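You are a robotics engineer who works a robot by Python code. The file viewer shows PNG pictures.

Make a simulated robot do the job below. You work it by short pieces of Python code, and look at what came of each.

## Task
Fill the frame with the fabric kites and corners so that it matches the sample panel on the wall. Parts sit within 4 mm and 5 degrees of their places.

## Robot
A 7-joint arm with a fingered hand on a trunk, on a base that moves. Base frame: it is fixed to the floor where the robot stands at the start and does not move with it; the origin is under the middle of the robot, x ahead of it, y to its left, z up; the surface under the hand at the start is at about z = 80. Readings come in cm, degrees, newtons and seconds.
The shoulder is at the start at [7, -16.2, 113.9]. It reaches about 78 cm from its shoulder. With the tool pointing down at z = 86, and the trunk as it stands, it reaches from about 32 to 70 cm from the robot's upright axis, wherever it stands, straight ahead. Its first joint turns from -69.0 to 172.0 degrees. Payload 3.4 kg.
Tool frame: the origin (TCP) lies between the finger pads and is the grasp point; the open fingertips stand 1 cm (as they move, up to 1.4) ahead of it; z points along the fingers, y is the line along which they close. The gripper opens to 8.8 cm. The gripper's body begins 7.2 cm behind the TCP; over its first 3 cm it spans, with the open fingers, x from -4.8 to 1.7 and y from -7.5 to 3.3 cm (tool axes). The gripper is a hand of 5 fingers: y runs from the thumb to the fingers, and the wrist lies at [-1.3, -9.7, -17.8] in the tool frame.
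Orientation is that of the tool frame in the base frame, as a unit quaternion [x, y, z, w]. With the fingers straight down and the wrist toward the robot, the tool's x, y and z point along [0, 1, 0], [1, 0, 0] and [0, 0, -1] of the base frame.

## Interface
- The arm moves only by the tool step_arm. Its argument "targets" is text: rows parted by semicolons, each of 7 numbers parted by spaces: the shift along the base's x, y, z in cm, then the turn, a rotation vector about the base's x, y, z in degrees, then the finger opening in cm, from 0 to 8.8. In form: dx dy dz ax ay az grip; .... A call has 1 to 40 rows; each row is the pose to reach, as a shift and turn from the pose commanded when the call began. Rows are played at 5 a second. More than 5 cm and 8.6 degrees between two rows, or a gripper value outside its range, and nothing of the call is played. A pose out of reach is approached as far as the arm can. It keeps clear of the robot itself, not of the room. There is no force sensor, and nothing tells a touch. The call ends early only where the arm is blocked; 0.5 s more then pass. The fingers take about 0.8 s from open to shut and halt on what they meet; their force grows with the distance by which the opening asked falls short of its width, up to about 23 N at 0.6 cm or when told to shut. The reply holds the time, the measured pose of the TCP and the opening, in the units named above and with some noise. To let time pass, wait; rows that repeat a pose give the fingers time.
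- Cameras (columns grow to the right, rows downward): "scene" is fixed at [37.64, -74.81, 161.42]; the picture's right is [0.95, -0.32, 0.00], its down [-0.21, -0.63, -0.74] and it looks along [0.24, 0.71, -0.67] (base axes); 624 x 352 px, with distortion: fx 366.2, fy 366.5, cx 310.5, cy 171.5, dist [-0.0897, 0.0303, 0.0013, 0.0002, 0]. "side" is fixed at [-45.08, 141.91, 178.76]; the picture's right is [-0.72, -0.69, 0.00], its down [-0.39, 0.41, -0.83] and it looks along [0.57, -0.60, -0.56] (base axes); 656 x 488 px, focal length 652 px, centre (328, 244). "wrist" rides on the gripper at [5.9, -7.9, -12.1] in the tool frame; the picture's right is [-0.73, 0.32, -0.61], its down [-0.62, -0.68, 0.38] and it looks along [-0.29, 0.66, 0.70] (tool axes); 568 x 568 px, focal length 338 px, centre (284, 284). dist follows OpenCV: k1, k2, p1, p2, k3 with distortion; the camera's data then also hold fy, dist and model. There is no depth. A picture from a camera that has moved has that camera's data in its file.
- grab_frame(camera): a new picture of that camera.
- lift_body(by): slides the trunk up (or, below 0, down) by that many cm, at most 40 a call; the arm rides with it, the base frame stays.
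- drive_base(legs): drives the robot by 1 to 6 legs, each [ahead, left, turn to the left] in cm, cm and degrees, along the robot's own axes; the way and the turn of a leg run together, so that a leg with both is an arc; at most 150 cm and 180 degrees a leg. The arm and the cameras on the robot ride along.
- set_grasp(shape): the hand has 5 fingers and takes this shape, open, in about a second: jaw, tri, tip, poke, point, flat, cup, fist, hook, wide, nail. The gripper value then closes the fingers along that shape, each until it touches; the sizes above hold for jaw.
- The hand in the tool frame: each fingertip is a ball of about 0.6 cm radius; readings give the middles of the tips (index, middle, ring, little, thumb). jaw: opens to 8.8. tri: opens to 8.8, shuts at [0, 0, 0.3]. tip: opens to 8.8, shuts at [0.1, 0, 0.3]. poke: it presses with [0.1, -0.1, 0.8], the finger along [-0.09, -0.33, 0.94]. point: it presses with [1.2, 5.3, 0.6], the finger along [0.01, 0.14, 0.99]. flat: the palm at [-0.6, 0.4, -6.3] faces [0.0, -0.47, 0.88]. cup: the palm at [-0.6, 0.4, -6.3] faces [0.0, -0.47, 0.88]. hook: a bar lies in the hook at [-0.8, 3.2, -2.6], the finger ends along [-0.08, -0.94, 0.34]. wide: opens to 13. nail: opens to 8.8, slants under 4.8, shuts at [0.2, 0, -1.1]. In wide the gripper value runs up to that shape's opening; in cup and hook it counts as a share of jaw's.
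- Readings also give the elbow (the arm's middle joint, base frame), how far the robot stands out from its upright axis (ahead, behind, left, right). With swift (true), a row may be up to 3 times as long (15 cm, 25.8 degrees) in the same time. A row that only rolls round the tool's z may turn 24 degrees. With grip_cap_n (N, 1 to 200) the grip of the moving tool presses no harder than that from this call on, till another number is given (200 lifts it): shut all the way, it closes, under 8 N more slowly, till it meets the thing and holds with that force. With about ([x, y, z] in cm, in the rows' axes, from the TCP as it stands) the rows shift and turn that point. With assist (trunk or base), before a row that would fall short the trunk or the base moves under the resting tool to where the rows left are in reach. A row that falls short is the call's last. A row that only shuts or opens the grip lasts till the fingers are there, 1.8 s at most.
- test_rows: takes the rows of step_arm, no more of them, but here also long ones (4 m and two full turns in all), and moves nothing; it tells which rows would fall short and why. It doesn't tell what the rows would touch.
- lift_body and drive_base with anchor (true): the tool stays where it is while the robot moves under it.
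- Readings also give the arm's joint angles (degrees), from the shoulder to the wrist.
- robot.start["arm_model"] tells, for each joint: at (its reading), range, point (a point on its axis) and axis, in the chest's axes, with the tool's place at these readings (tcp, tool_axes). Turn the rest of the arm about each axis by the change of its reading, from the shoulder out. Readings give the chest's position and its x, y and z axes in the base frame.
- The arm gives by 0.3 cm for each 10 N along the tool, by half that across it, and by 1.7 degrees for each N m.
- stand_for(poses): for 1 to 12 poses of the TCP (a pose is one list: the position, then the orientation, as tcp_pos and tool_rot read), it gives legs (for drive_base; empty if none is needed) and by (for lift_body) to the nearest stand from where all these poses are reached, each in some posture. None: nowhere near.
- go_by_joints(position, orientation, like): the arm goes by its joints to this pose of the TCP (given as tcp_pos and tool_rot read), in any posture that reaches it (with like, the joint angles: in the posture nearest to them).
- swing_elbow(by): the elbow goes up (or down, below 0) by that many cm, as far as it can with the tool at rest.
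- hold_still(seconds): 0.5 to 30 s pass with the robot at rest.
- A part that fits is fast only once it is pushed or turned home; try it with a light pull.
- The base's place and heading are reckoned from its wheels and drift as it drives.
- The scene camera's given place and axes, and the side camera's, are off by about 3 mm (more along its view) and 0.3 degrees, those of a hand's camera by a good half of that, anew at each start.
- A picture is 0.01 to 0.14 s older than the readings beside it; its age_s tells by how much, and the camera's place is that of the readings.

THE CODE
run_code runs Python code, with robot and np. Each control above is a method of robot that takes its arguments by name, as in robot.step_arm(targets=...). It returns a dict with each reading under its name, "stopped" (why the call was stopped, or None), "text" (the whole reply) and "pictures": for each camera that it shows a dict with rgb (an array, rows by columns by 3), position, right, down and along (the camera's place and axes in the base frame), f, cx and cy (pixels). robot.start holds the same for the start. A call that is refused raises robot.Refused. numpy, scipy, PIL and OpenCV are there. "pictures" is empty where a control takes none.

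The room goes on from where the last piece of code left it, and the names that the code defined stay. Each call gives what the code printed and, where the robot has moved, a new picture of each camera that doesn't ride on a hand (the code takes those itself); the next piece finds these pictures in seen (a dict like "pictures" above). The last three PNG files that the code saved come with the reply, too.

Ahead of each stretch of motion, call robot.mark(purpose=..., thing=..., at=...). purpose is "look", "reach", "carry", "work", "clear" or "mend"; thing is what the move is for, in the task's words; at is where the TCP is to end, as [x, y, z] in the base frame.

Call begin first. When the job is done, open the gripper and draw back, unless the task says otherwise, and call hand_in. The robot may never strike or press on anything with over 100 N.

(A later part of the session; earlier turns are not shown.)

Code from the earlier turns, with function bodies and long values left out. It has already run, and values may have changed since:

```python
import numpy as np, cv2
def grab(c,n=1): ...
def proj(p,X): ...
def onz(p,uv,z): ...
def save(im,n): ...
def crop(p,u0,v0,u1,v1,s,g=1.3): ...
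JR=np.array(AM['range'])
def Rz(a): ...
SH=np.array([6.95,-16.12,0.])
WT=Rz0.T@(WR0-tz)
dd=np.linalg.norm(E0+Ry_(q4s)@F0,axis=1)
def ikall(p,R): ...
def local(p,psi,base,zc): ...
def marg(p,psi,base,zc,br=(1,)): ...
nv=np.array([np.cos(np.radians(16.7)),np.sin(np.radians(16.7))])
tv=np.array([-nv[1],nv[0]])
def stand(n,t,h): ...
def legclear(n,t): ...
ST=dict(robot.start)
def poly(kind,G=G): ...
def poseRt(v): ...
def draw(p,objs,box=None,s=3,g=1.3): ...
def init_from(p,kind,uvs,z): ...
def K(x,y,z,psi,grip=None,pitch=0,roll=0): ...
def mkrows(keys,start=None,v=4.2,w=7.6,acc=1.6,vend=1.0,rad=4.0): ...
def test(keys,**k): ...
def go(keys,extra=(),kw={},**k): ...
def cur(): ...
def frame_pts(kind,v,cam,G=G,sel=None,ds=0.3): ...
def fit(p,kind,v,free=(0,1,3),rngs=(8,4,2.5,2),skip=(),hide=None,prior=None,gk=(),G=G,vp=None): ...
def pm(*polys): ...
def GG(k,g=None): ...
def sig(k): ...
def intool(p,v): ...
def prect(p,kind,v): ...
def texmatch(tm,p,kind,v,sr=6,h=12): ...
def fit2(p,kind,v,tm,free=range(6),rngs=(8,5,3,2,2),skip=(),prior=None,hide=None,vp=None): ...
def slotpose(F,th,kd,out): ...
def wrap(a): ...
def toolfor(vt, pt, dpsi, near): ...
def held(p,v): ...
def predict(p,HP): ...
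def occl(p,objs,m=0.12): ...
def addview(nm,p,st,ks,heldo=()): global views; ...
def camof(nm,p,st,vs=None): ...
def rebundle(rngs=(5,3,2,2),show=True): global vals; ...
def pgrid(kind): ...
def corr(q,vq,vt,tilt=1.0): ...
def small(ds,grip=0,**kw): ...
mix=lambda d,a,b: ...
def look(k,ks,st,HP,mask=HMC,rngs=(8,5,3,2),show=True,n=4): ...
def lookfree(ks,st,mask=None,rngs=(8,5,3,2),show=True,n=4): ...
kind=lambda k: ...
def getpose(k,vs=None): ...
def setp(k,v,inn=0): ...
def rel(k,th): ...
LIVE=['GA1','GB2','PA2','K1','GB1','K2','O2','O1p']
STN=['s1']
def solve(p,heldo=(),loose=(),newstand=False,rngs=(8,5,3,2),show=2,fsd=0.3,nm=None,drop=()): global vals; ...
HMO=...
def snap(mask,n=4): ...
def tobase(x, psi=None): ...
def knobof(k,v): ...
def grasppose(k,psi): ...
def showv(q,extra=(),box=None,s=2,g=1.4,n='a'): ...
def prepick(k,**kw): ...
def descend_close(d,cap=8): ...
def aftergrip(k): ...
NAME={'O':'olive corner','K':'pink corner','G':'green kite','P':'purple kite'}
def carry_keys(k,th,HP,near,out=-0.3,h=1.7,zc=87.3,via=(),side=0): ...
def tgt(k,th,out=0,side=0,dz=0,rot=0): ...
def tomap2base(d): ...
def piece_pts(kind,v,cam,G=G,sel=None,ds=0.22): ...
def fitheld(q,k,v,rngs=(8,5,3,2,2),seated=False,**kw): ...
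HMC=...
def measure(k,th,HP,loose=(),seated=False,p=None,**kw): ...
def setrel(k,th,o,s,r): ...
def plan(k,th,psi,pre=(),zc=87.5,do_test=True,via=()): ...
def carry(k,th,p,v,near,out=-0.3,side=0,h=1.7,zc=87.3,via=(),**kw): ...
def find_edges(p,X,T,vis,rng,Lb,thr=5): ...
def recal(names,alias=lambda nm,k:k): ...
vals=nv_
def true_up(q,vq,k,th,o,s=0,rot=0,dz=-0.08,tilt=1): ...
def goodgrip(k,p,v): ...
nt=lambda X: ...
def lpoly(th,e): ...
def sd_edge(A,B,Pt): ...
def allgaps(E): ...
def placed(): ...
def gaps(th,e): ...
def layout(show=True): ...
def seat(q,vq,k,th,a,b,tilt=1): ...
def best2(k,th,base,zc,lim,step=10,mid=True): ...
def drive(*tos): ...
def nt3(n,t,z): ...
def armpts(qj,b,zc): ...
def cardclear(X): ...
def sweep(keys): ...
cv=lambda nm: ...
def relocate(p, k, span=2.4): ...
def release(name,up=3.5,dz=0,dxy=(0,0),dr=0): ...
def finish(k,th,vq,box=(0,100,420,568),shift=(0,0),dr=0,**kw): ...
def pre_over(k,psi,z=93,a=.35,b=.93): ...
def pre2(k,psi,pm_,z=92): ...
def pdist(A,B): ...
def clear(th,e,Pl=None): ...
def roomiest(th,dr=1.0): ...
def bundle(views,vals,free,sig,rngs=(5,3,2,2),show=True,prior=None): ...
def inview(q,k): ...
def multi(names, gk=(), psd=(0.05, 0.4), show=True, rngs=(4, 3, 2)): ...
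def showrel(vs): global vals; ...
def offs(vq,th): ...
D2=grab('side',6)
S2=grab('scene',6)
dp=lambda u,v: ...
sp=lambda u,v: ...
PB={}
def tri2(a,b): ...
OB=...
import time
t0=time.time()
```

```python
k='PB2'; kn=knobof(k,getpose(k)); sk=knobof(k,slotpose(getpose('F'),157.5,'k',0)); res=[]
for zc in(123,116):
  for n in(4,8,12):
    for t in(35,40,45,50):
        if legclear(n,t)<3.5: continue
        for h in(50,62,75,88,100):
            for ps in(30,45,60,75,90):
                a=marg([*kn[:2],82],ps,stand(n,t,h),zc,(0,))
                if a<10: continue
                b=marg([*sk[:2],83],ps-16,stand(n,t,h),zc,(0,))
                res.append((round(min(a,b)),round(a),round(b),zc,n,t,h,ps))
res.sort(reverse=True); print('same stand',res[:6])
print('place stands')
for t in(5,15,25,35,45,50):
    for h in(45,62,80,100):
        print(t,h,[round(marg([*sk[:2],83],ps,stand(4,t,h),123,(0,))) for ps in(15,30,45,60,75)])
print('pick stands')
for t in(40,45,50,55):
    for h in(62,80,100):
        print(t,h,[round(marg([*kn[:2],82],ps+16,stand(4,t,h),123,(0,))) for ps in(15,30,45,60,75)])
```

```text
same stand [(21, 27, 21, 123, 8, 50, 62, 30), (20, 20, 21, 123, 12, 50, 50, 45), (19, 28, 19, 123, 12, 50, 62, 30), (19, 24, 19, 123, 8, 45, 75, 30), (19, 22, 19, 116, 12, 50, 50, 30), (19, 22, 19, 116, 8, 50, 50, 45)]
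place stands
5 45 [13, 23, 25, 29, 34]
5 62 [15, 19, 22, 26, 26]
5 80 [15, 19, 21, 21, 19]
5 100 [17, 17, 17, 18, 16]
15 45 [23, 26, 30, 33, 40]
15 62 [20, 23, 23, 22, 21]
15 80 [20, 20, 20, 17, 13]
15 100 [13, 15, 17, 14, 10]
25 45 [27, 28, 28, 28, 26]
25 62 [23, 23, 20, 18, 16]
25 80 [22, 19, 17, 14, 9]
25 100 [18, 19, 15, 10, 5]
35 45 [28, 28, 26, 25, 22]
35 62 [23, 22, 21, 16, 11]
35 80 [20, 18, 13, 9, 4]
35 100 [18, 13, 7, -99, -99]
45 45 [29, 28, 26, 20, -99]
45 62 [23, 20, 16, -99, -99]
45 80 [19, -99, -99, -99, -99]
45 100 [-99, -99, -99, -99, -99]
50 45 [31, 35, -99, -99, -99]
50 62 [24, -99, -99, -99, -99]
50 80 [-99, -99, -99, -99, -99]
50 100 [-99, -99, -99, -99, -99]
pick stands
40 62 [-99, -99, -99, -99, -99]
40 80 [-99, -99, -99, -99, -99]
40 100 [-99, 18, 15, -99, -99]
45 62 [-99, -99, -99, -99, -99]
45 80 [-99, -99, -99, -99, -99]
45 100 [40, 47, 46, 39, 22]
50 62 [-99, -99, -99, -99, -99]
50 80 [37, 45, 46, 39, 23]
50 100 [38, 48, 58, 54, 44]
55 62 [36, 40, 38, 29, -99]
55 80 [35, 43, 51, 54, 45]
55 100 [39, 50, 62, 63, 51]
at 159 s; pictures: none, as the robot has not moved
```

```python
def bestq(p,psi,base,zc):
    pl,R=local(p,psi,base,zc); o=ikall(pl,R); d=np.linalg.norm(pl+R@WT-SH)
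    if o is None: return (round(d,1),None)
    Q,m,el=o; mm=np.where(el[:,2]+zc>98,m[0],-99); i=mm.argmax(); return (round(d,1),round(mm[i]),Q[0,i].round().tolist(),round(el[i,2]+zc))
print(dd.max(),JR.tolist())
for st_,zc in(((8,50,62),123),((10,50,62),123),((12,50,62),123),((10,50,62),119),((11,49,60),119),((10,48,66),119)):
    for ps in(30,40,50):
        print(st_,zc,ps,round(legclear(*st_[:2]),1),bestq([*kn[:2],82],ps,stand(*st_),zc),bestq([*sk[:2],83],ps-16,stand(*st_),zc))
save(np.hstack([crop(S2,0,0,312,352,2,1.6),cv2.resize(crop(D2,380,0,656,488,2,1.4),(398,704))]),'a')
```

```text
57.27832569843149 [[-66.0, 170.0], [-23.0, 147.0], [-147.0, 147.0], [2.0, 144.0], [-164.0, 164.0], [-81.0, 81.0], [-172.0, 172.0]]
(8, 50, 62) 123 30 11.9 (np.float64(56.6), 27, [72.0, 8.0, -117.0, 29.0, 64.0, -45.0, 81.0], 112) (np.float64(53.8), 21, [-43.0, 33.0, 88.0, 51.0, 74.0, -60.0, -54.0], 105)
(8, 50, 62) 123 40 11.9 (np.float64(56.0), 34, [72.0, 13.0, -112.0, 36.0, 59.0, -41.0, 73.0], 112) (np.float64(55.4), 18, [-48.0, 38.0, 82.0, 41.0, 89.0, -62.0, -70.0], 108)
(8, 50, 62) 123 50 11.9 (np.float64(55.7), 37, [70.0, 16.0, -106.0, 39.0, 58.0, -36.0, 61.0], 112) (np.float64(56.9), 15, [-50.0, 46.0, 74.0, 24.0, 105.0, -66.0, -89.0], 110)
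(10, 50, 62) 123 30 10.5 (np.float64(55.4), 31, [72.0, 12.0, -113.0, 41.0, 55.0, -50.0, 89.0], 113) (np.float64(53.2), 19, [-47.0, 29.0, 87.0, 55.0, 78.0, -59.0, -54.0], 105)
(10, 50, 62) 123 40 10.5 (np.float64(54.8), 35, [71.0, 16.0, -108.0, 46.0, 50.0, -46.0, 80.0], 112) (np.float64(54.8), 17, [-49.0, 34.0, 84.0, 46.0, 88.0, -63.0, -69.0], 107)
(10, 50, 62) 123 50 10.5 (np.float64(54.4), 40, [71.0, 19.0, -107.0, 48.0, 51.0, -40.0, 70.0], 112) (np.float64(56.3), 14, [-52.0, 41.0, 77.0, 32.0, 103.0, -66.0, -85.0], 109)
(12, 50, 62) 123 30 9.2 (np.float64(54.3), 28, [75.0, 12.0, -119.0, 49.0, 55.0, -51.0, 97.0], 114) (np.float64(52.7), 19, [-47.0, 26.0, 88.0, 58.0, 78.0, -61.0, -55.0], 105)
(12, 50, 62) 123 40 9.2 (np.float64(53.6), 33, [74.0, 17.0, -114.0, 53.0, 49.0, -47.0, 88.0], 113) (np.float64(54.2), 16, [-50.0, 30.0, 86.0, 49.0, 88.0, -64.0, -69.0], 107)
(12, 50, 62) 123 50 9.2 (np.float64(53.2), 38, [72.0, 20.0, -108.0, 55.0, 47.0, -43.0, 77.0], 113) (np.float64(55.8), 13, [-52.0, 36.0, 82.0, 38.0, 97.0, -68.0, -84.0], 108)
(10, 50, 62) 119 30 10.5 (np.float64(53.9), 28, [80.0, 15.0, -118.0, 51.0, 58.0, -53.0, 93.0], 112) (np.float64(51.7), 16, [-50.0, 28.0, 90.0, 63.0, 76.0, -64.0, -47.0], 102)
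(10, 50, 62) 119 40 10.5 (np.float64(53.2), 32, [78.0, 19.0, -113.0, 55.0, 54.0, -49.0, 84.0], 112) (np.float64(53.3), 13, [-53.0, 32.0, 87.0, 55.0, 87.0, -66.0, -61.0], 104)
(10, 50, 62) 119 50 10.5 (np.float64(52.8), 36, [76.0, 23.0, -107.0, 57.0, 52.0, -45.0, 72.0], 111) (np.float64(54.9), 10, [-56.0, 37.0, 84.0, 45.0, 96.0, -70.0, -76.0], 106)
(11, 49, 60) 119 30 9.1 (np.float64(54.6), 28, [79.0, 10.0, -119.0, 47.0, 60.0, -53.0, 91.0], 112) (np.float64(50.1), 17, [-49.0, 26.0, 88.0, 70.0, 74.0, -64.0, -44.0], 102)
(11, 49, 60) 119 40 9.1 (np.float64(53.9), 32, [78.0, 14.0, -113.0, 51.0, 55.0, -49.0, 83.0], 112) (np.float64(51.6), 14, [-52.0, 29.0, 86.0, 63.0, 85.0, -66.0, -57.0], 103)
(11, 49, 60) 119 50 9.1 (np.float64(53.5), 36, [76.0, 17.0, -108.0, 54.0, 53.0, -45.0, 71.0], 111) (np.float64(53.2), 11, [-55.0, 33.0, 83.0, 55.0, 94.0, -69.0, -71.0], 105)
(10, 48, 66) 119 30 9.1 (np.float64(54.3), 28, [79.0, 17.0, -117.0, 49.0, 59.0, -53.0, 92.0], 112) (np.float64(50.8), 15, [-51.0, 23.0, 93.0, 67.0, 75.0, -64.0, -45.0], 102)
(10, 48, 66) 119 40 9.1 (np.float64(53.6), 32, [78.0, 21.0, -112.0, 53.0, 54.0, -49.0, 83.0], 112) (np.float64(52.4), 12, [-52.0, 26.0, 93.0, 59.0, 81.0, -69.0, -59.0], 103)
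(10, 48, 66) 119 50 9.1 (np.float64(53.2), 36, [76.0, 25.0, -106.0, 55.0, 53.0, -45.0, 72.0], 111) (np.float64(54.0), 9, [-55.0, 31.0, 90.0, 51.0, 90.0, -72.0, -73.0], 105)
at 159 s; pictures: a.png
```

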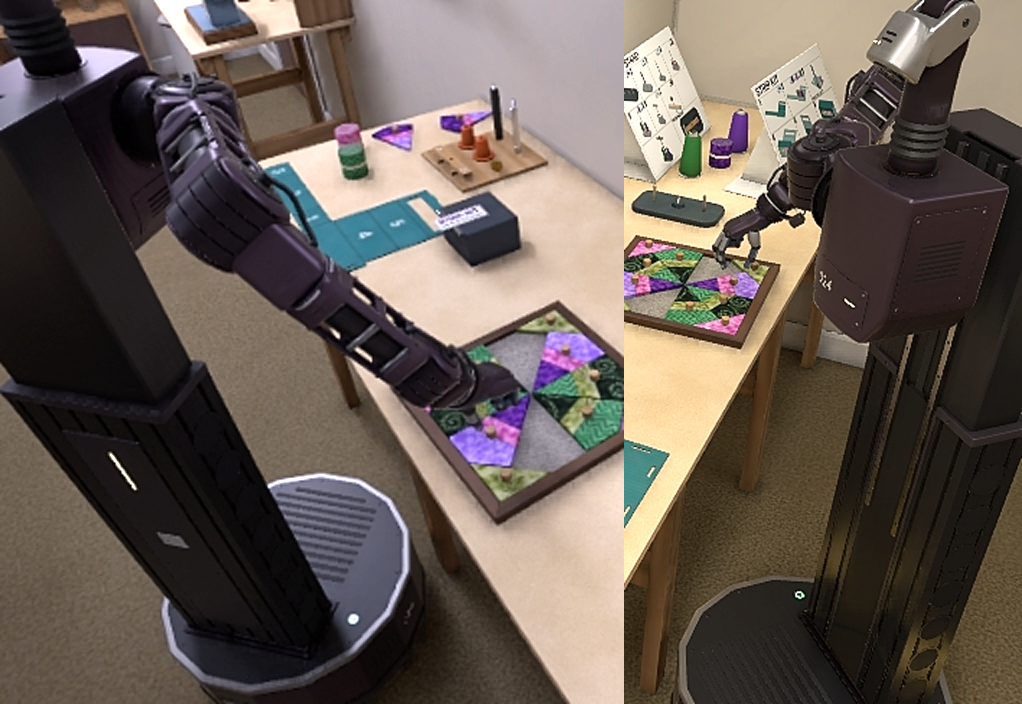

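```python
def mapbase():
    b=np.array(ST['robot x, y, heading'],float); st=STN[0]; a=vals.get(st+'.a',0)
    xy=(Rz(a)@[b[0]-40,b[1]-10,0])[:2]+[40+vals.get(st+'.x',0),10+vals.get(st+'.y',0)]; return np.r_[xy,b[2]+a]
def ride(pt,psi,frm,to):
    # pose (map) that is at pt,psi when the base stands at frm -> where it is when the base stands at to
    d=Rz(to[2]-frm[2])@[pt[0]-frm[0],pt[1]-frm[1],0]; return np.r_[to[0]+d[0],to[1]+d[1],pt[2],psi+to[2]-frm[2]]
def ntp(n,t,z): return np.r_[n*nv+t*tv,z]
SA=stand(6,53,80); mb=mapbase(); print(mb.round(1),nt(mb))
pre=ride(ntp(59,81,93.5),60,SA,mb); print(pre.round(1),nt(pre)); pb=tobase(pre)
print(bestq([*kn[:2],82],60,SA,123),bestq(ntp(59,81,93.5),60,SA,123))
for st_ in((4,20,45),(3,10,40),(3,5,35),(4,15,30),(4,25,25)): print(st_,bestq([*sk[:2],83],44,stand(*st_),123))
c=cur(); print(c.round(1))
keys=[K(c[0]+.12*(pb[0]-c[0]),c[1]+.12*(pb[1]-c[1]),92.5,c[3],3.6),K(pb[0],pb[1],93.5,pb[3],3.6)]
r=test(keys)
```

```text
[-3.5 24.4 61.7] [ 3.7 24.4]
[50.2 51.  93.5 41.7] [62.8 34.4]
(np.float64(51.4), 48, [62.0, 53.0, -93.0, 64.0, 49.0, -33.0, 59.0], 113) (np.float64(38.2), 28, [86.0, 73.0, -109.0, 108.0, 42.0, -53.0, 77.0], 121)
(4, 20, 45) (np.float64(37.7), 30, [-36.0, 43.0, 27.0, 110.0, 53.0, -50.0, -5.0], 104)
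(3, 10, 40) (np.float64(35.9), 30, [56.0, 76.0, -101.0, 114.0, 14.0, -36.0, 78.0], 117)
(3, 5, 35) (np.float64(36.5), 31, [68.0, 61.0, -111.0, 113.0, 17.0, -43.0, 82.0], 116)
(4, 15, 30) (np.float64(37.4), 34, [67.0, 71.0, -110.0, 110.0, 20.0, -30.0, 69.0], 117)
(4, 25, 25) (np.float64(41.3), 44, [58.0, 76.0, -99.0, 100.0, 50.0, -18.0, 31.0], 117)
[42.8 -2.4 86.4 41.7 -2.   1.4  3.4]
16 rows: every row is in reach
fingertips at the last pose, as now bent (base frame): [[50.9, 53.9, 93.1], [51.9, 52.8, 93.2], [50.7, 49.8, 98.1], [51.2, 49.1, 98.7], [48.1, 50.1, 93.3]]
at 159 s; pictures: scene, side
```

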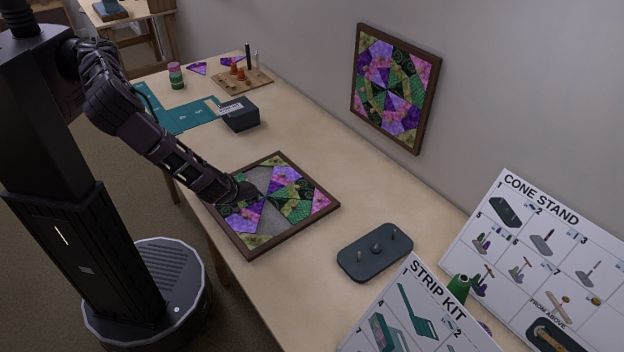

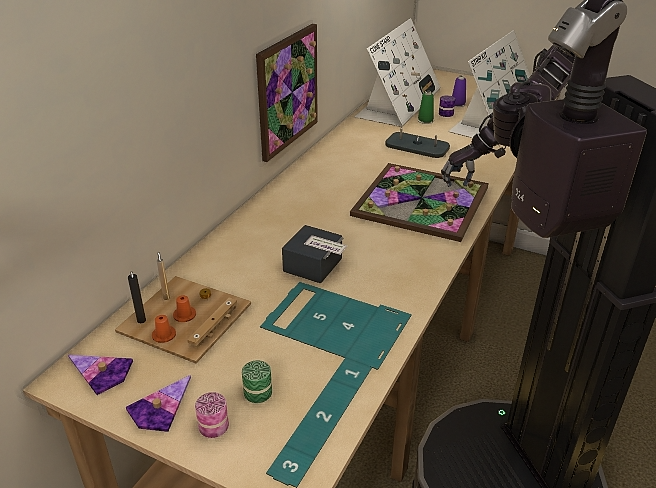

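```python
robot.mark(purpose='reach',thing=NAME['P'],at=[39.3,101.6,82.0])
r=go(keys)
if not r['stopped']:
    r=drive(SA)
LIVE.append('PB2'); LIVE.append('PB1')
p=snap(HMO); q=camof('vx',p,STN[0])
save(draw(q,[('k',getpose('PB2')),('k',getpose('PB1'))],(0,0,568,568),2,1.2),'a')
```

```text
stopped None t 163.7 tcp [49.78, 51.63, 93.47] yaw/tilt [43.08, -0.18, -0.42] grip 3.48 q [70.5, 74.1, -90.8, 109.1, 41.0, -57.1, 72.4] base [-3.45, 24.3, 62.8] chest 123.04
[[24.65, 14.9, 18.25]]
stopped None t 166.0 tcp [31.22, 94.74, 93.49] yaw/tilt [61.87, -0.11, -0.44] grip 3.48 q [70.5, 74.0, -90.8, 109.1, 41.0, -57.2, 72.5] base [-10.48, 51.45, 81.5] chest 123.09
at 166 s; pictures: scene, side, a.png
```

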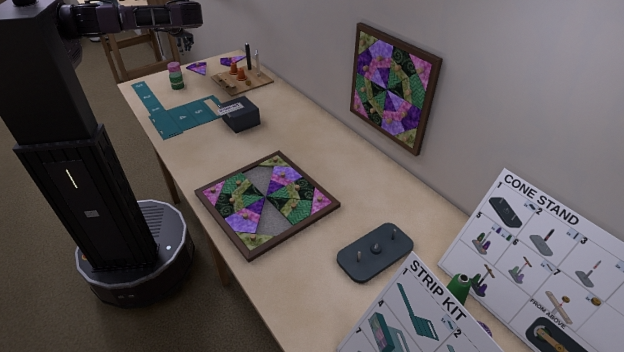

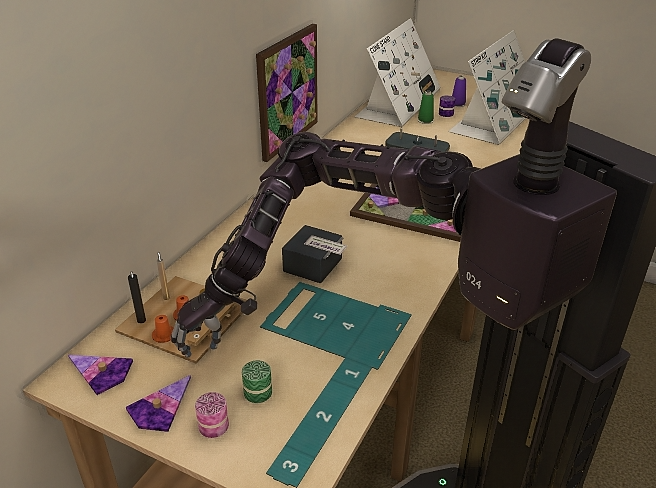

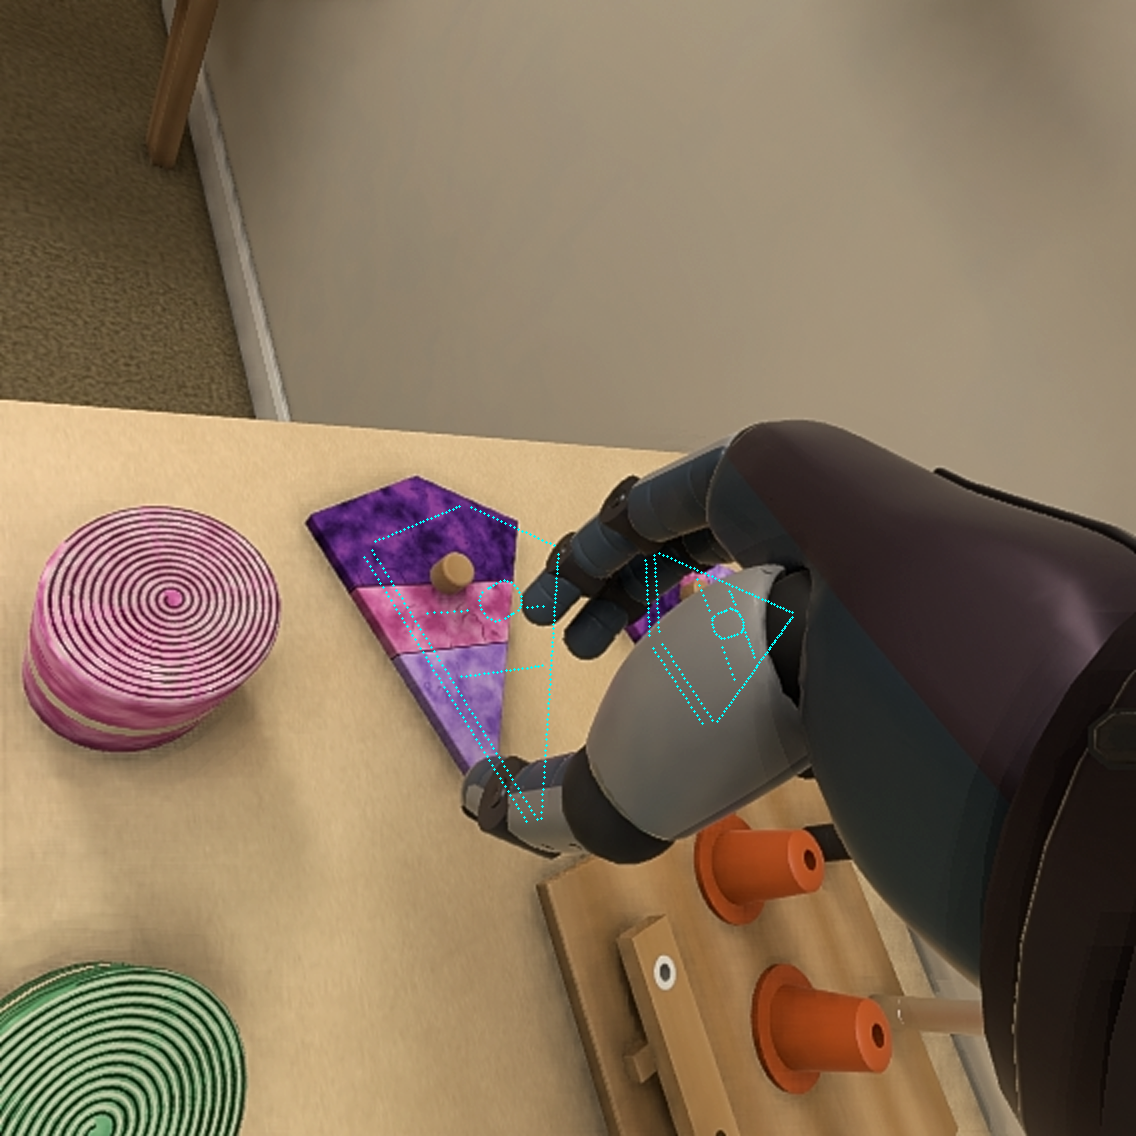

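```python
ODO={e:vals['s3'+e] for e in('.x','.y','.a')}
LIVE.remove('PB1')
relocate(p,'PB2',span=3.6)
q=solve(p,newstand=True,drop=('F',),rngs=(10,8,5,3,2))
showv(q,s=2)
print({e:vals[STN[0]+e] for e in('.x','.y','.a')},getpose('PB2').round(2))
print('pink top centre',nt(onz(q,np.array([[173/2,598/2]]),86.5)))
keys,gp=plan('PB2',157.5,60,pre=[K(*(grasppose('PB2',60)[:2]*.85+cur()[:2]*.15),91,60,3.6)],do_test=False)
r=test(keys+[K(*gp)])
```

```text
odometry [244.85   2.7   -0.9 ]
PB2 ; v55.0=-0.006(0.100) v55.1=0.000(0.100) v55.2=0.034(0.050) v55.3=0.027(0.091) v55.4=0.001(0.092) v55.5=-0.012(0.099) s4.x=1.021(0.462) s4.y=-1.495(0.137) s4.a=-1.754(0.277)
{'.x': np.float64(1.0208531192858457), '.y': np.float64(-1.4950350228261913), '.a': np.float64(-1.7540606510958678)} [ 39.27 101.58  80.69 104.2    0.     0.  ]
pink top centre [[54.8 84.7]]
PB2 psi 60 -> 44 margins 46 -99
7 rows: every row is in reach
fingertips at the last pose, as now bent (base frame): [[36.0, 106.0, 81.7], [37.3, 105.3, 81.8], [37.0, 102.0, 86.7], [37.8, 101.4, 87.3], [34.3, 101.5, 81.9]]
at 166 s; pictures: scene, side, a.png
```

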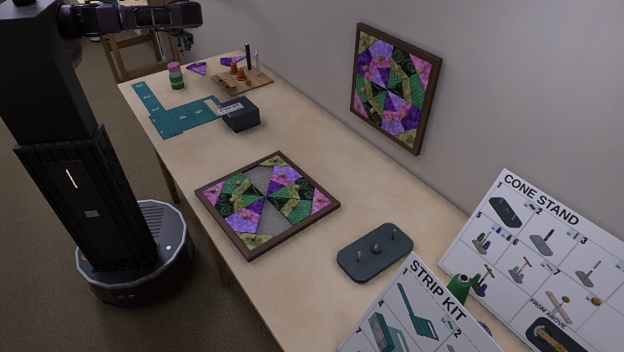

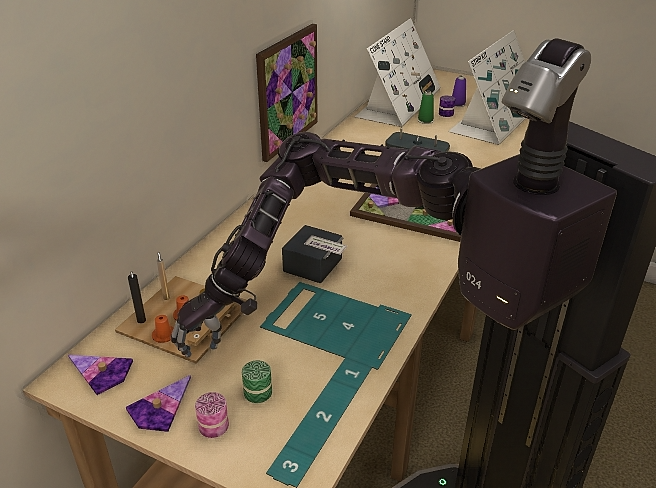

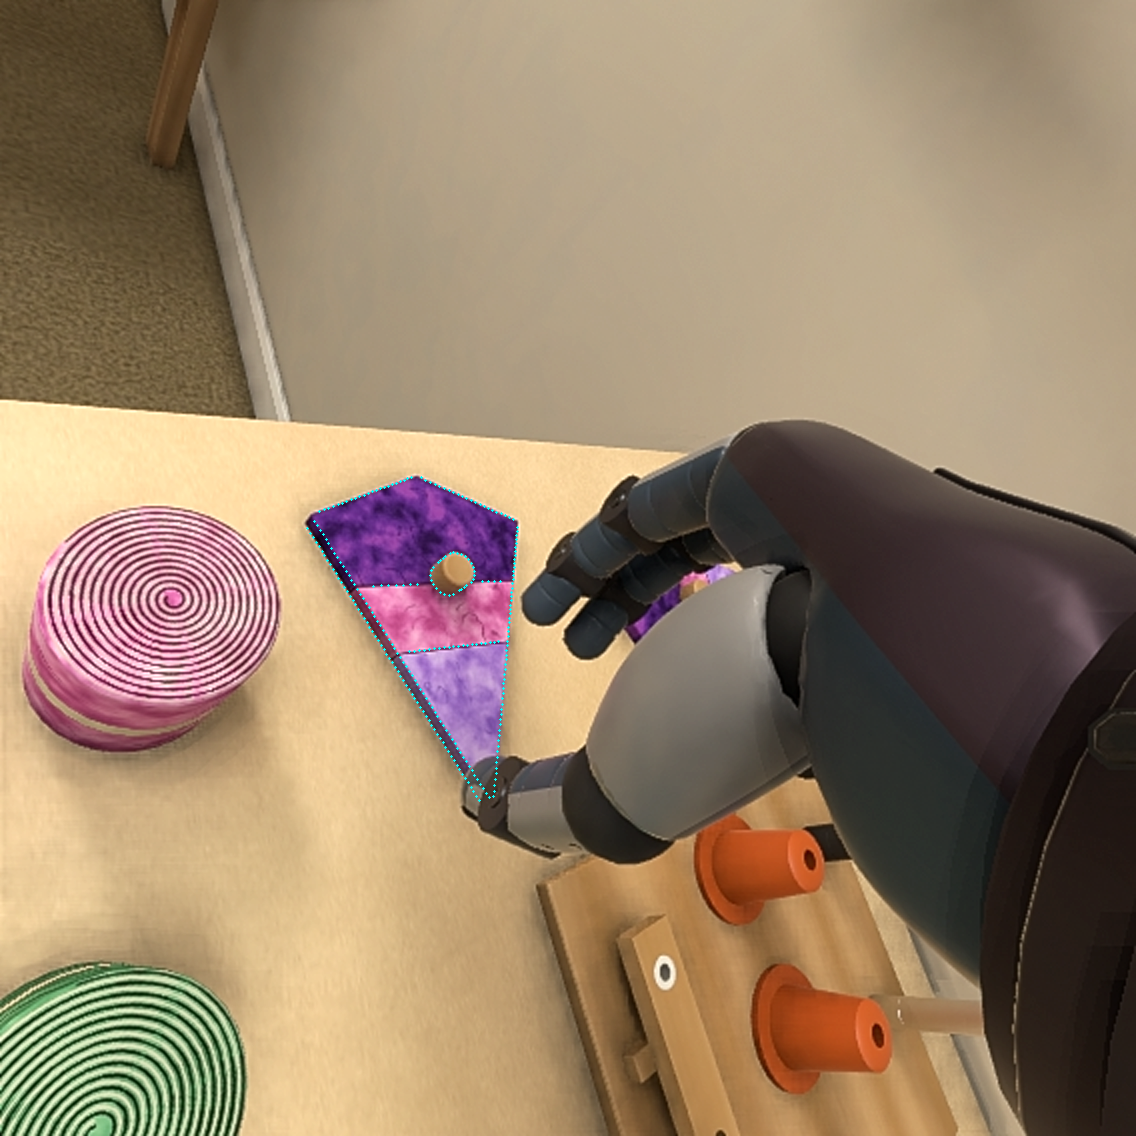

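```python
robot.mark(purpose='reach',thing=NAME['P'],at=gp[:3].round(1).tolist())
r=go(keys)
q,d=prepick('PB2',drop=('F',))
```

```text
stopped None t 167.8 tcp [35.63, 103.69, 86.04] yaw/tilt [60.2, 0.03, 0.11] grip 3.48 q [65.1, 55.2, -89.7, 71.7, 47.3, -41.8, 60.8] base [-10.48, 51.46, 81.5] chest 123.09
PB2 ; v56.0=0.001(0.100) v56.1=-0.002(0.100) v56.2=0.067(0.025) v56.3=0.014(0.086) v56.4=-0.000(0.093) v56.5=-0.000(0.100)
PB2 [ 39.2  101.74  80.69 104.15   0.     0.  ] [ 39.2  101.74  80.69 104.15   0.     0.  ] {'n': 257, 'of': 264, 'rms': 0.3, 'sd': [0.005, 0.004, 0.01, 0.031], 'per': 'b3:62/0.2 kbase0:10/-0.0 knob0:12/0.1 kside0:8/0.1 l1:14/0.8 l2:4/1.0 t0:42/-0.0 t1:20/0.0 t2:24/-0.0 w3:61/-0.2'}
move [-0.08  0.09 -3.99 -0.07 -0.    0.  ]
at 168 s; pictures: scene, side, a.png
```

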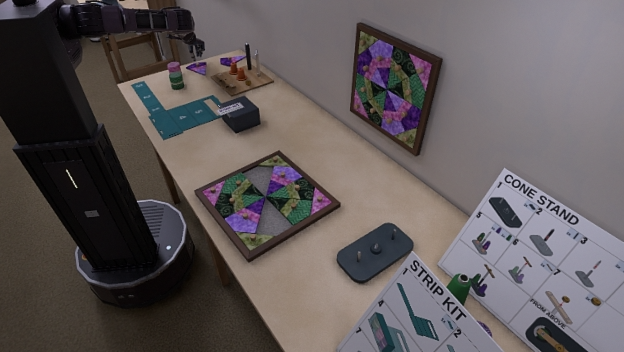

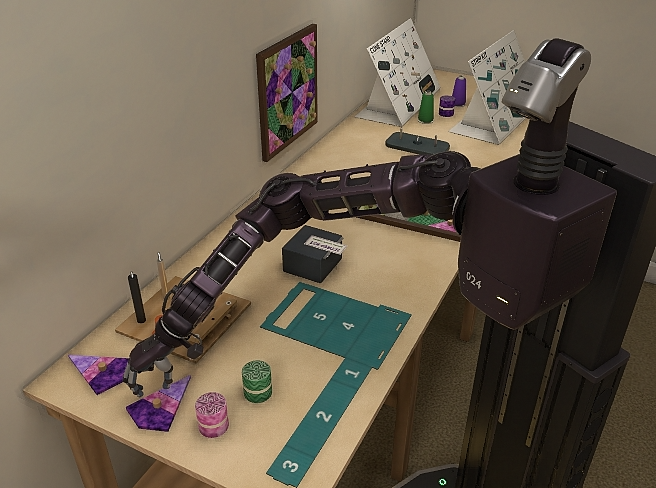

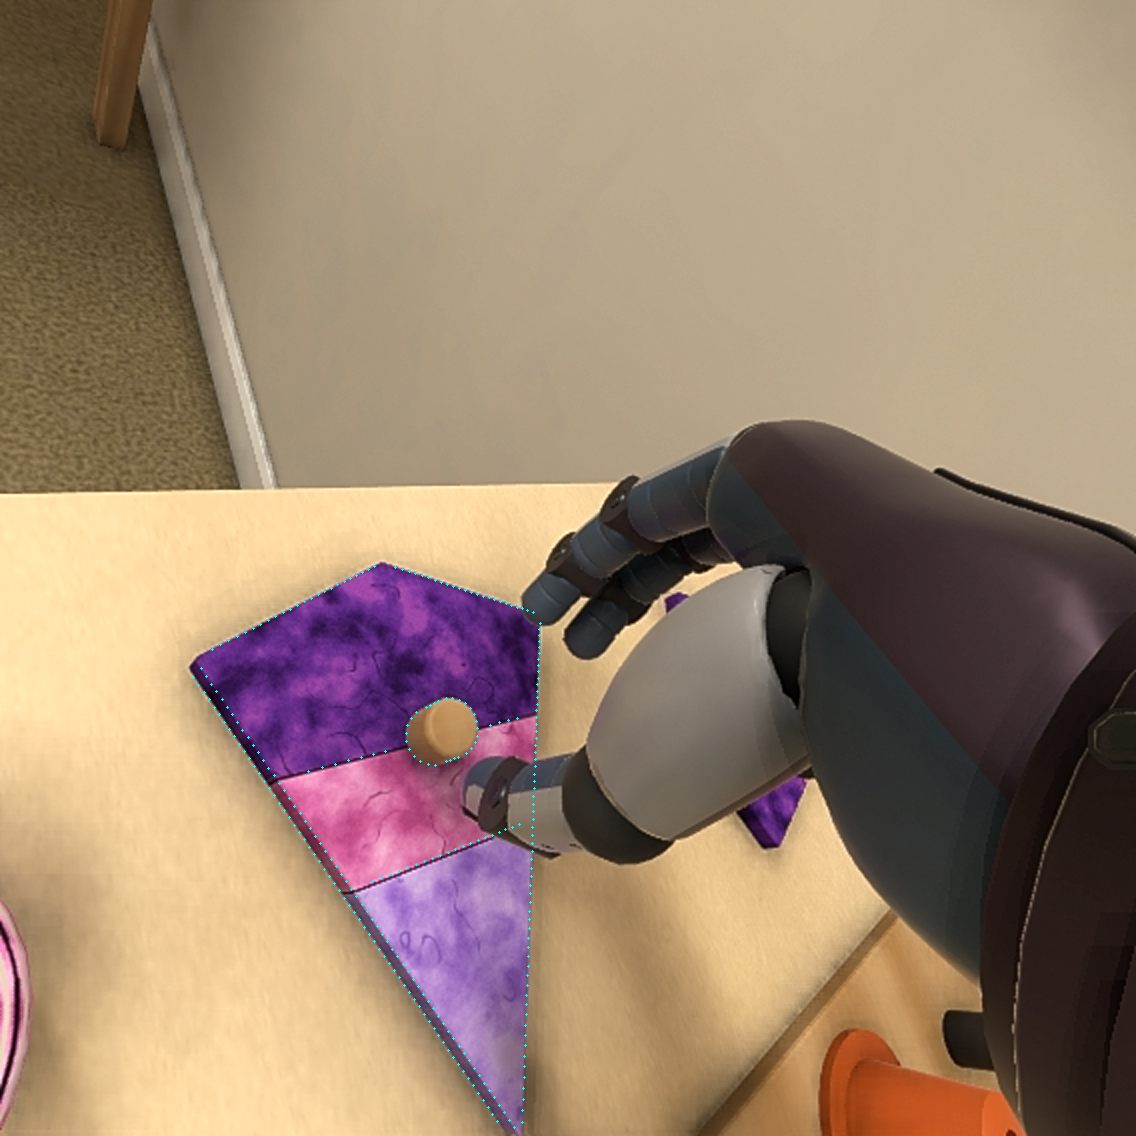

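```python
r=descend_close(tomap2base(d))
p,v=aftergrip('PB2'); ok=goodgrip('PB2',p,v)
```

```text
stopped None t 170.2 tcp [35.39, 103.56, 82.04] yaw/tilt [60.2, -0.08, 0.14] grip 0.69 q [61.5, 51.2, -91.4, 64.7, 45.4, -36.1, 63.0] base [-10.48, 51.46, 81.5] chest 123.14
[[0.72, 0.94, 0.42], [-0.8, 0.81, 0.25], [-2.04, -0.6, -4.65], [-3.0, -0.71, -5.41], [0.05, -1.33, 0.3]]
[ 35.33 103.22  80.72 106.04  -0.05   0.14] {'n': 206, 'of': 216, 'tex': (114, 0.11), 'sd': [0.003, 0.002, 0.005, 0.034, 0.049, 0.086], 'per': 'b3:58/0.3 kbase0:5/-0.3 knob0:9/0.2 kside0:4/0.6 l1:10/0.9 l2:0/1.2 t0:24/-0.0 t1:15/0.2 t2:24/0.0 w3:57/-0.3'} knob in tool [ 0.2  -0.    1.36] (array([-0.11621398, -0.30498061,  1.35758039]), np.float64(45.856049006777965))
grip ok True
at 170 s; pictures: scene, side, a.png
```

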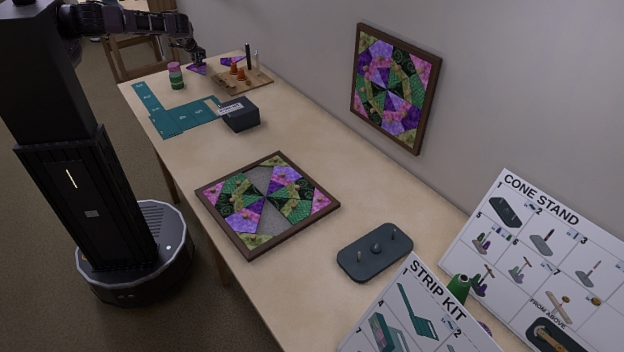

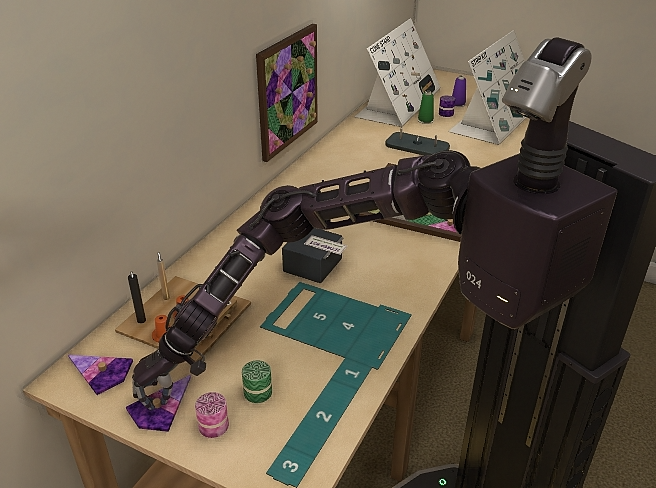

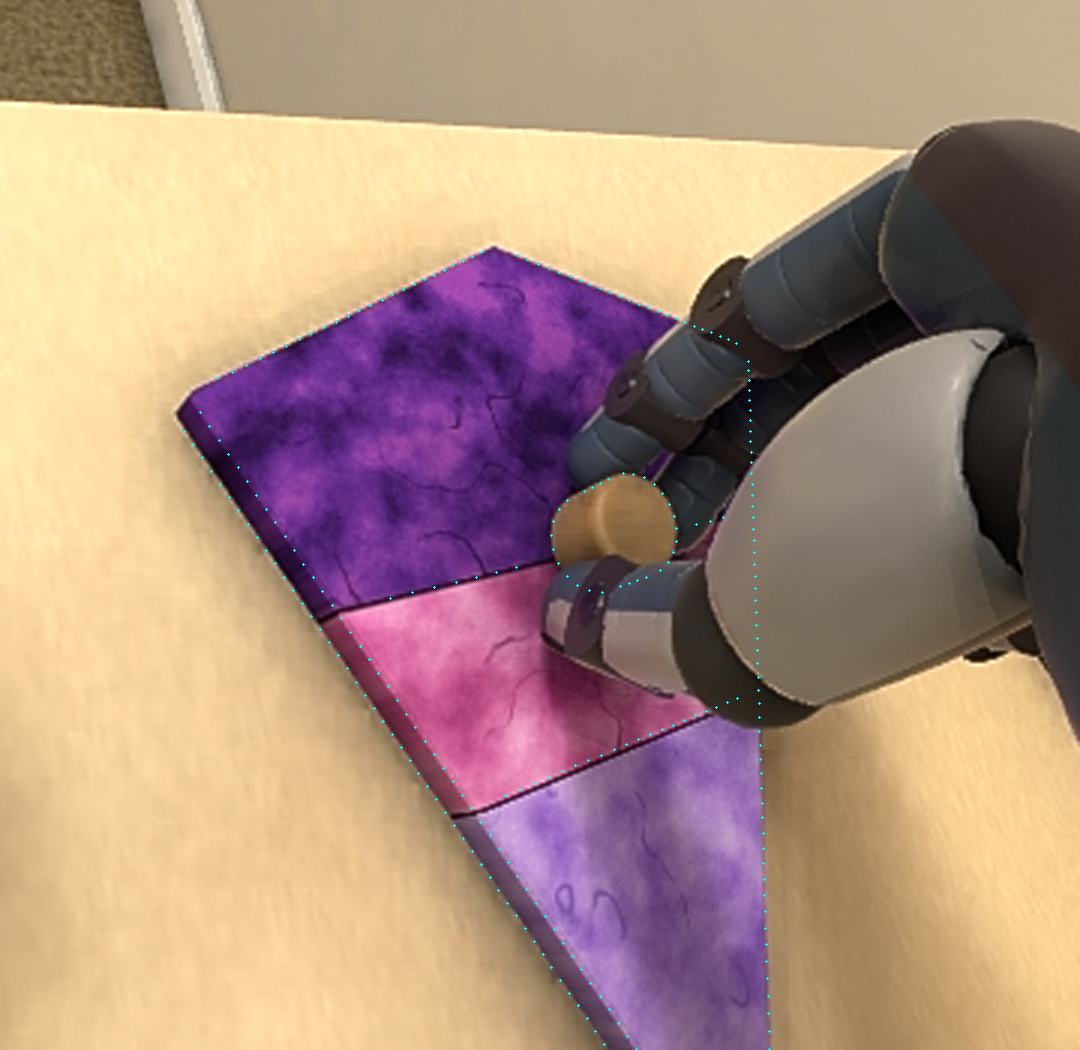

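```python
k='PB2'; LIVE.remove(k); HP=held(p,v)
SB=stand(2.5,26,32); mb=mapbase(); print(nt(mb),mb[2])
tg=slotpose(getpose('F'),157.5,'k',0); tt=toolfor(tg,*HP,44); print(tt.round(1),bestq(tt[:3],tt[3],SB,123))
pre=ride([tt[0],tt[1]+3,93.3],tt[3],SB,mb); print(nt(pre),pre[3]); pb=tobase(pre); c=cur()
keys=[K(c[0],c[1],92.5,c[3]+3),K(pb[0],pb[1],93.3,pb[3])]
rows=mkrows(keys); print(np.round(rows[:,[0,1,2,5]],1).tolist())
r=test(keys)
if 'every row is in reach' in r['text']:
    robot.mark(purpose='carry',thing=NAME['P'],at=[round(tt[0],1),round(tt[1],1),82.9])
    r=go(keys)
    if not r['stopped'] and r['tcp_pos'][2]>92.5 and 0.3<r['grip_width']<1.4: r=drive(SB)
    p=snap(HMC); q=camof('vx',p,STN[0]); save(draw(q,[('k',getpose(n)) for n in('PA2p','GA2p')],(0,0,568,568),2,1.2),'a')
```

```text
[ 7.  51.7] 79.74593934890413
[50.  13.3 82.9 42. ] (np.float64(42.0), 47, [45.0, 83.0, -87.0, 97.0, 51.0, -14.0, 32.0], 118)
[58.9 72.1] 89.74753345920413
[[0.0, 0.0, 1.2, 0.3], [0.0, 0.0, 3.8, 1.1], [-0.0, -0.2, 7.6, 2.5], [-0.5, -2.7, 10.1, 7.6], [-1.2, -6.4, 10.7, 14.2], [-1.9, -10.2, 10.9, 20.7], [-2.5, -13.3, 11.1, 26.2], [-2.9, -15.4, 11.2, 29.8], [-3.1, -16.3, 11.2, 31.3]]
9 rows: every row is in reach
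fingertips at the last pose, as now bent (base frame): [[31.6, 88.3, 92.9], [33.1, 88.2, 93.0], [34.5, 86.8, 98.0], [35.4, 86.7, 98.6], [32.4, 86.1, 93.0]]
stopped None t 172.5 tcp [32.59, 87.22, 93.39] yaw/tilt [91.49, -0.11, -0.23] grip 0.61 q [69.8, 90.6, -94.5, 112.9, 63.3, -32.2, 25.6] base [-10.48, 51.46, 81.5] chest 122.81
[[-20.26, -17.57, -47.75]]
stopped None t 175.5 tcp [48.59, 17.25, 93.38] yaw/tilt [43.08, -0.05, -0.11] grip 0.64 q [69.7, 90.5, -94.5, 112.8, 63.4, -32.2, 25.6] base [-6.74, 25.49, 33.1] chest 122.95
at 175 s; pictures: scene, side, a.png
```

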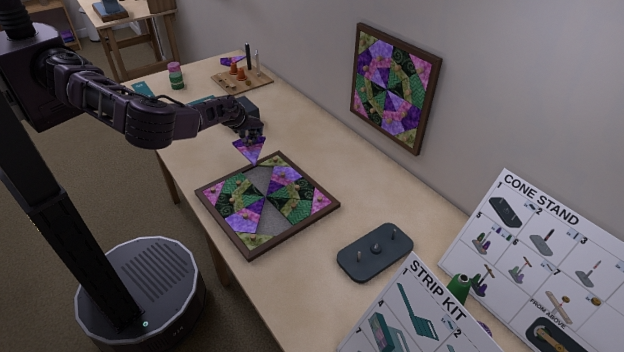

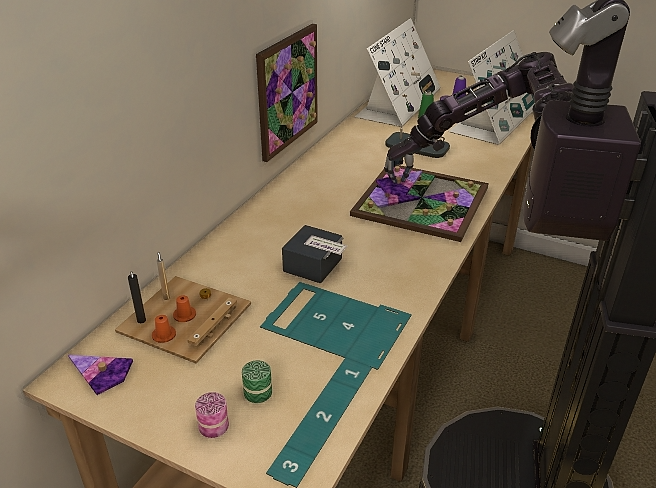

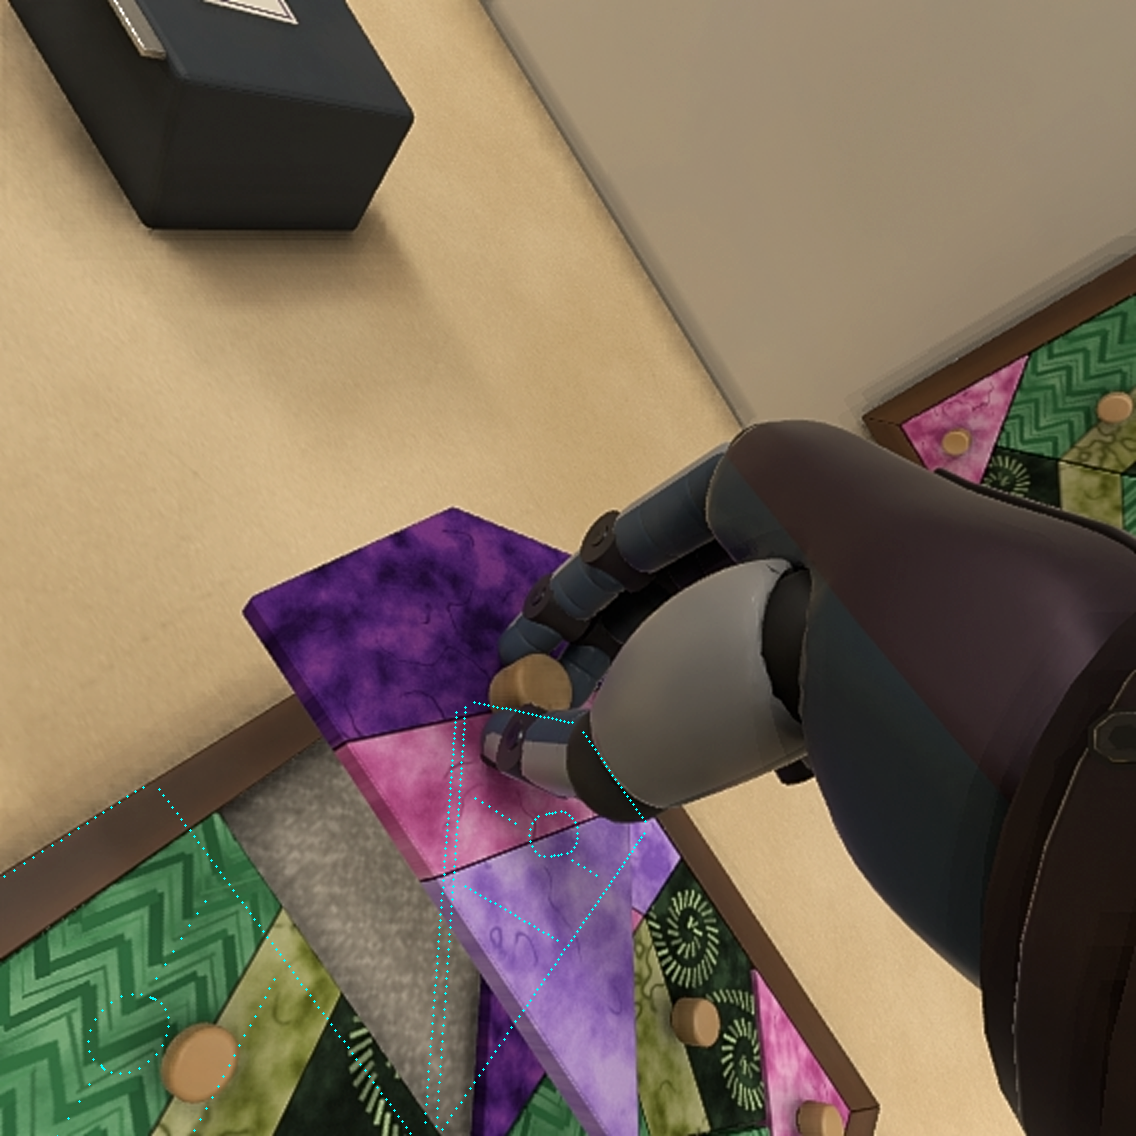

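```python
S4={e:vals['s4'+e] for e in('.x','.y','.a')}
for e in ODO: vals['s5'+e]=ODO[e]
v0=predict(p,HP); v,i=fitheld(p,'PB2',v0,rngs=(10,8,5,3,2)); HP=held(p,v); print(v.round(2),i['n'],i['of'],i['tex'],HP)
relocate(p,'GA2p',span=2.4)
q,vq,HP=measure('PB2',157.5,HP,p=p,fsd=.02,newstand=True,rngs=(10,8,5,3,2))
```

```text
[48.53 16.79 91.88 87.26  1.69 -0.93] 205 216 (115, 0.1) (array([-0.14444476, -0.25567019,  1.3481916 ]), np.float64(44.29693586845869))
odometry [103.35  -0.     0.6 ]
v57 F  fi1:29/-0.1 fo0:47/0.1 fo1:24/-1.2 fw0:49/-0.9
PA2p tex 10/0.13; K1p tex 29/0.14; GB1p tex 82/0.07; GA2p tex 81/0.07; F.x=49.453(0.020) F.y=3.559(0.020) F.a=20.357(0.030) v57.0=0.000(0.100) v57.1=-0.000(0.100) v57.2=-0.064(0.030) v57.3=0.043(0.078) v57.4=0.014(0.064) v57.5=0.002(0.100) s5.x=-0.228(0.108) s5.y=-0.144(0.108) s5.a=-0.692(0.121)
held [48.34 16.41 91.84 86.59  1.75 -1.06] {'n': 205, 'of': 216, 'tex': (115, 0.1), 'sd': [0.003, 0.001, 0.004, 0.034, 0.048, 0.085], 'per': 'b3:57/0.2 kbase0:5/-0.2 knob0:10/0.3 kside0:4/-0.5 l1:9/0.9 l2:1/1.2 t0:24/-0.0 t1:14/0.3 t2:24/0.2 w3:57/-0.3'}
in hand [-0.14 -0.26  1.35] 44.3  OFF slot (out,side,above rim,rot): [ 3.32   1.593 10.292] -1.26 tilt [ 1.75 -1.06]
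{'O1p': [0.292, 0.046, 1.124], 'PA2p': [0.273, 0.172, 0.224], 'K1p': [0.282, 0.069, -0.032], 'GB1p': [0.103, 0.258, 0.223], 'GA2p': [0.196, 0.024, 0.412]}
at 175 s; pictures: a.png
```

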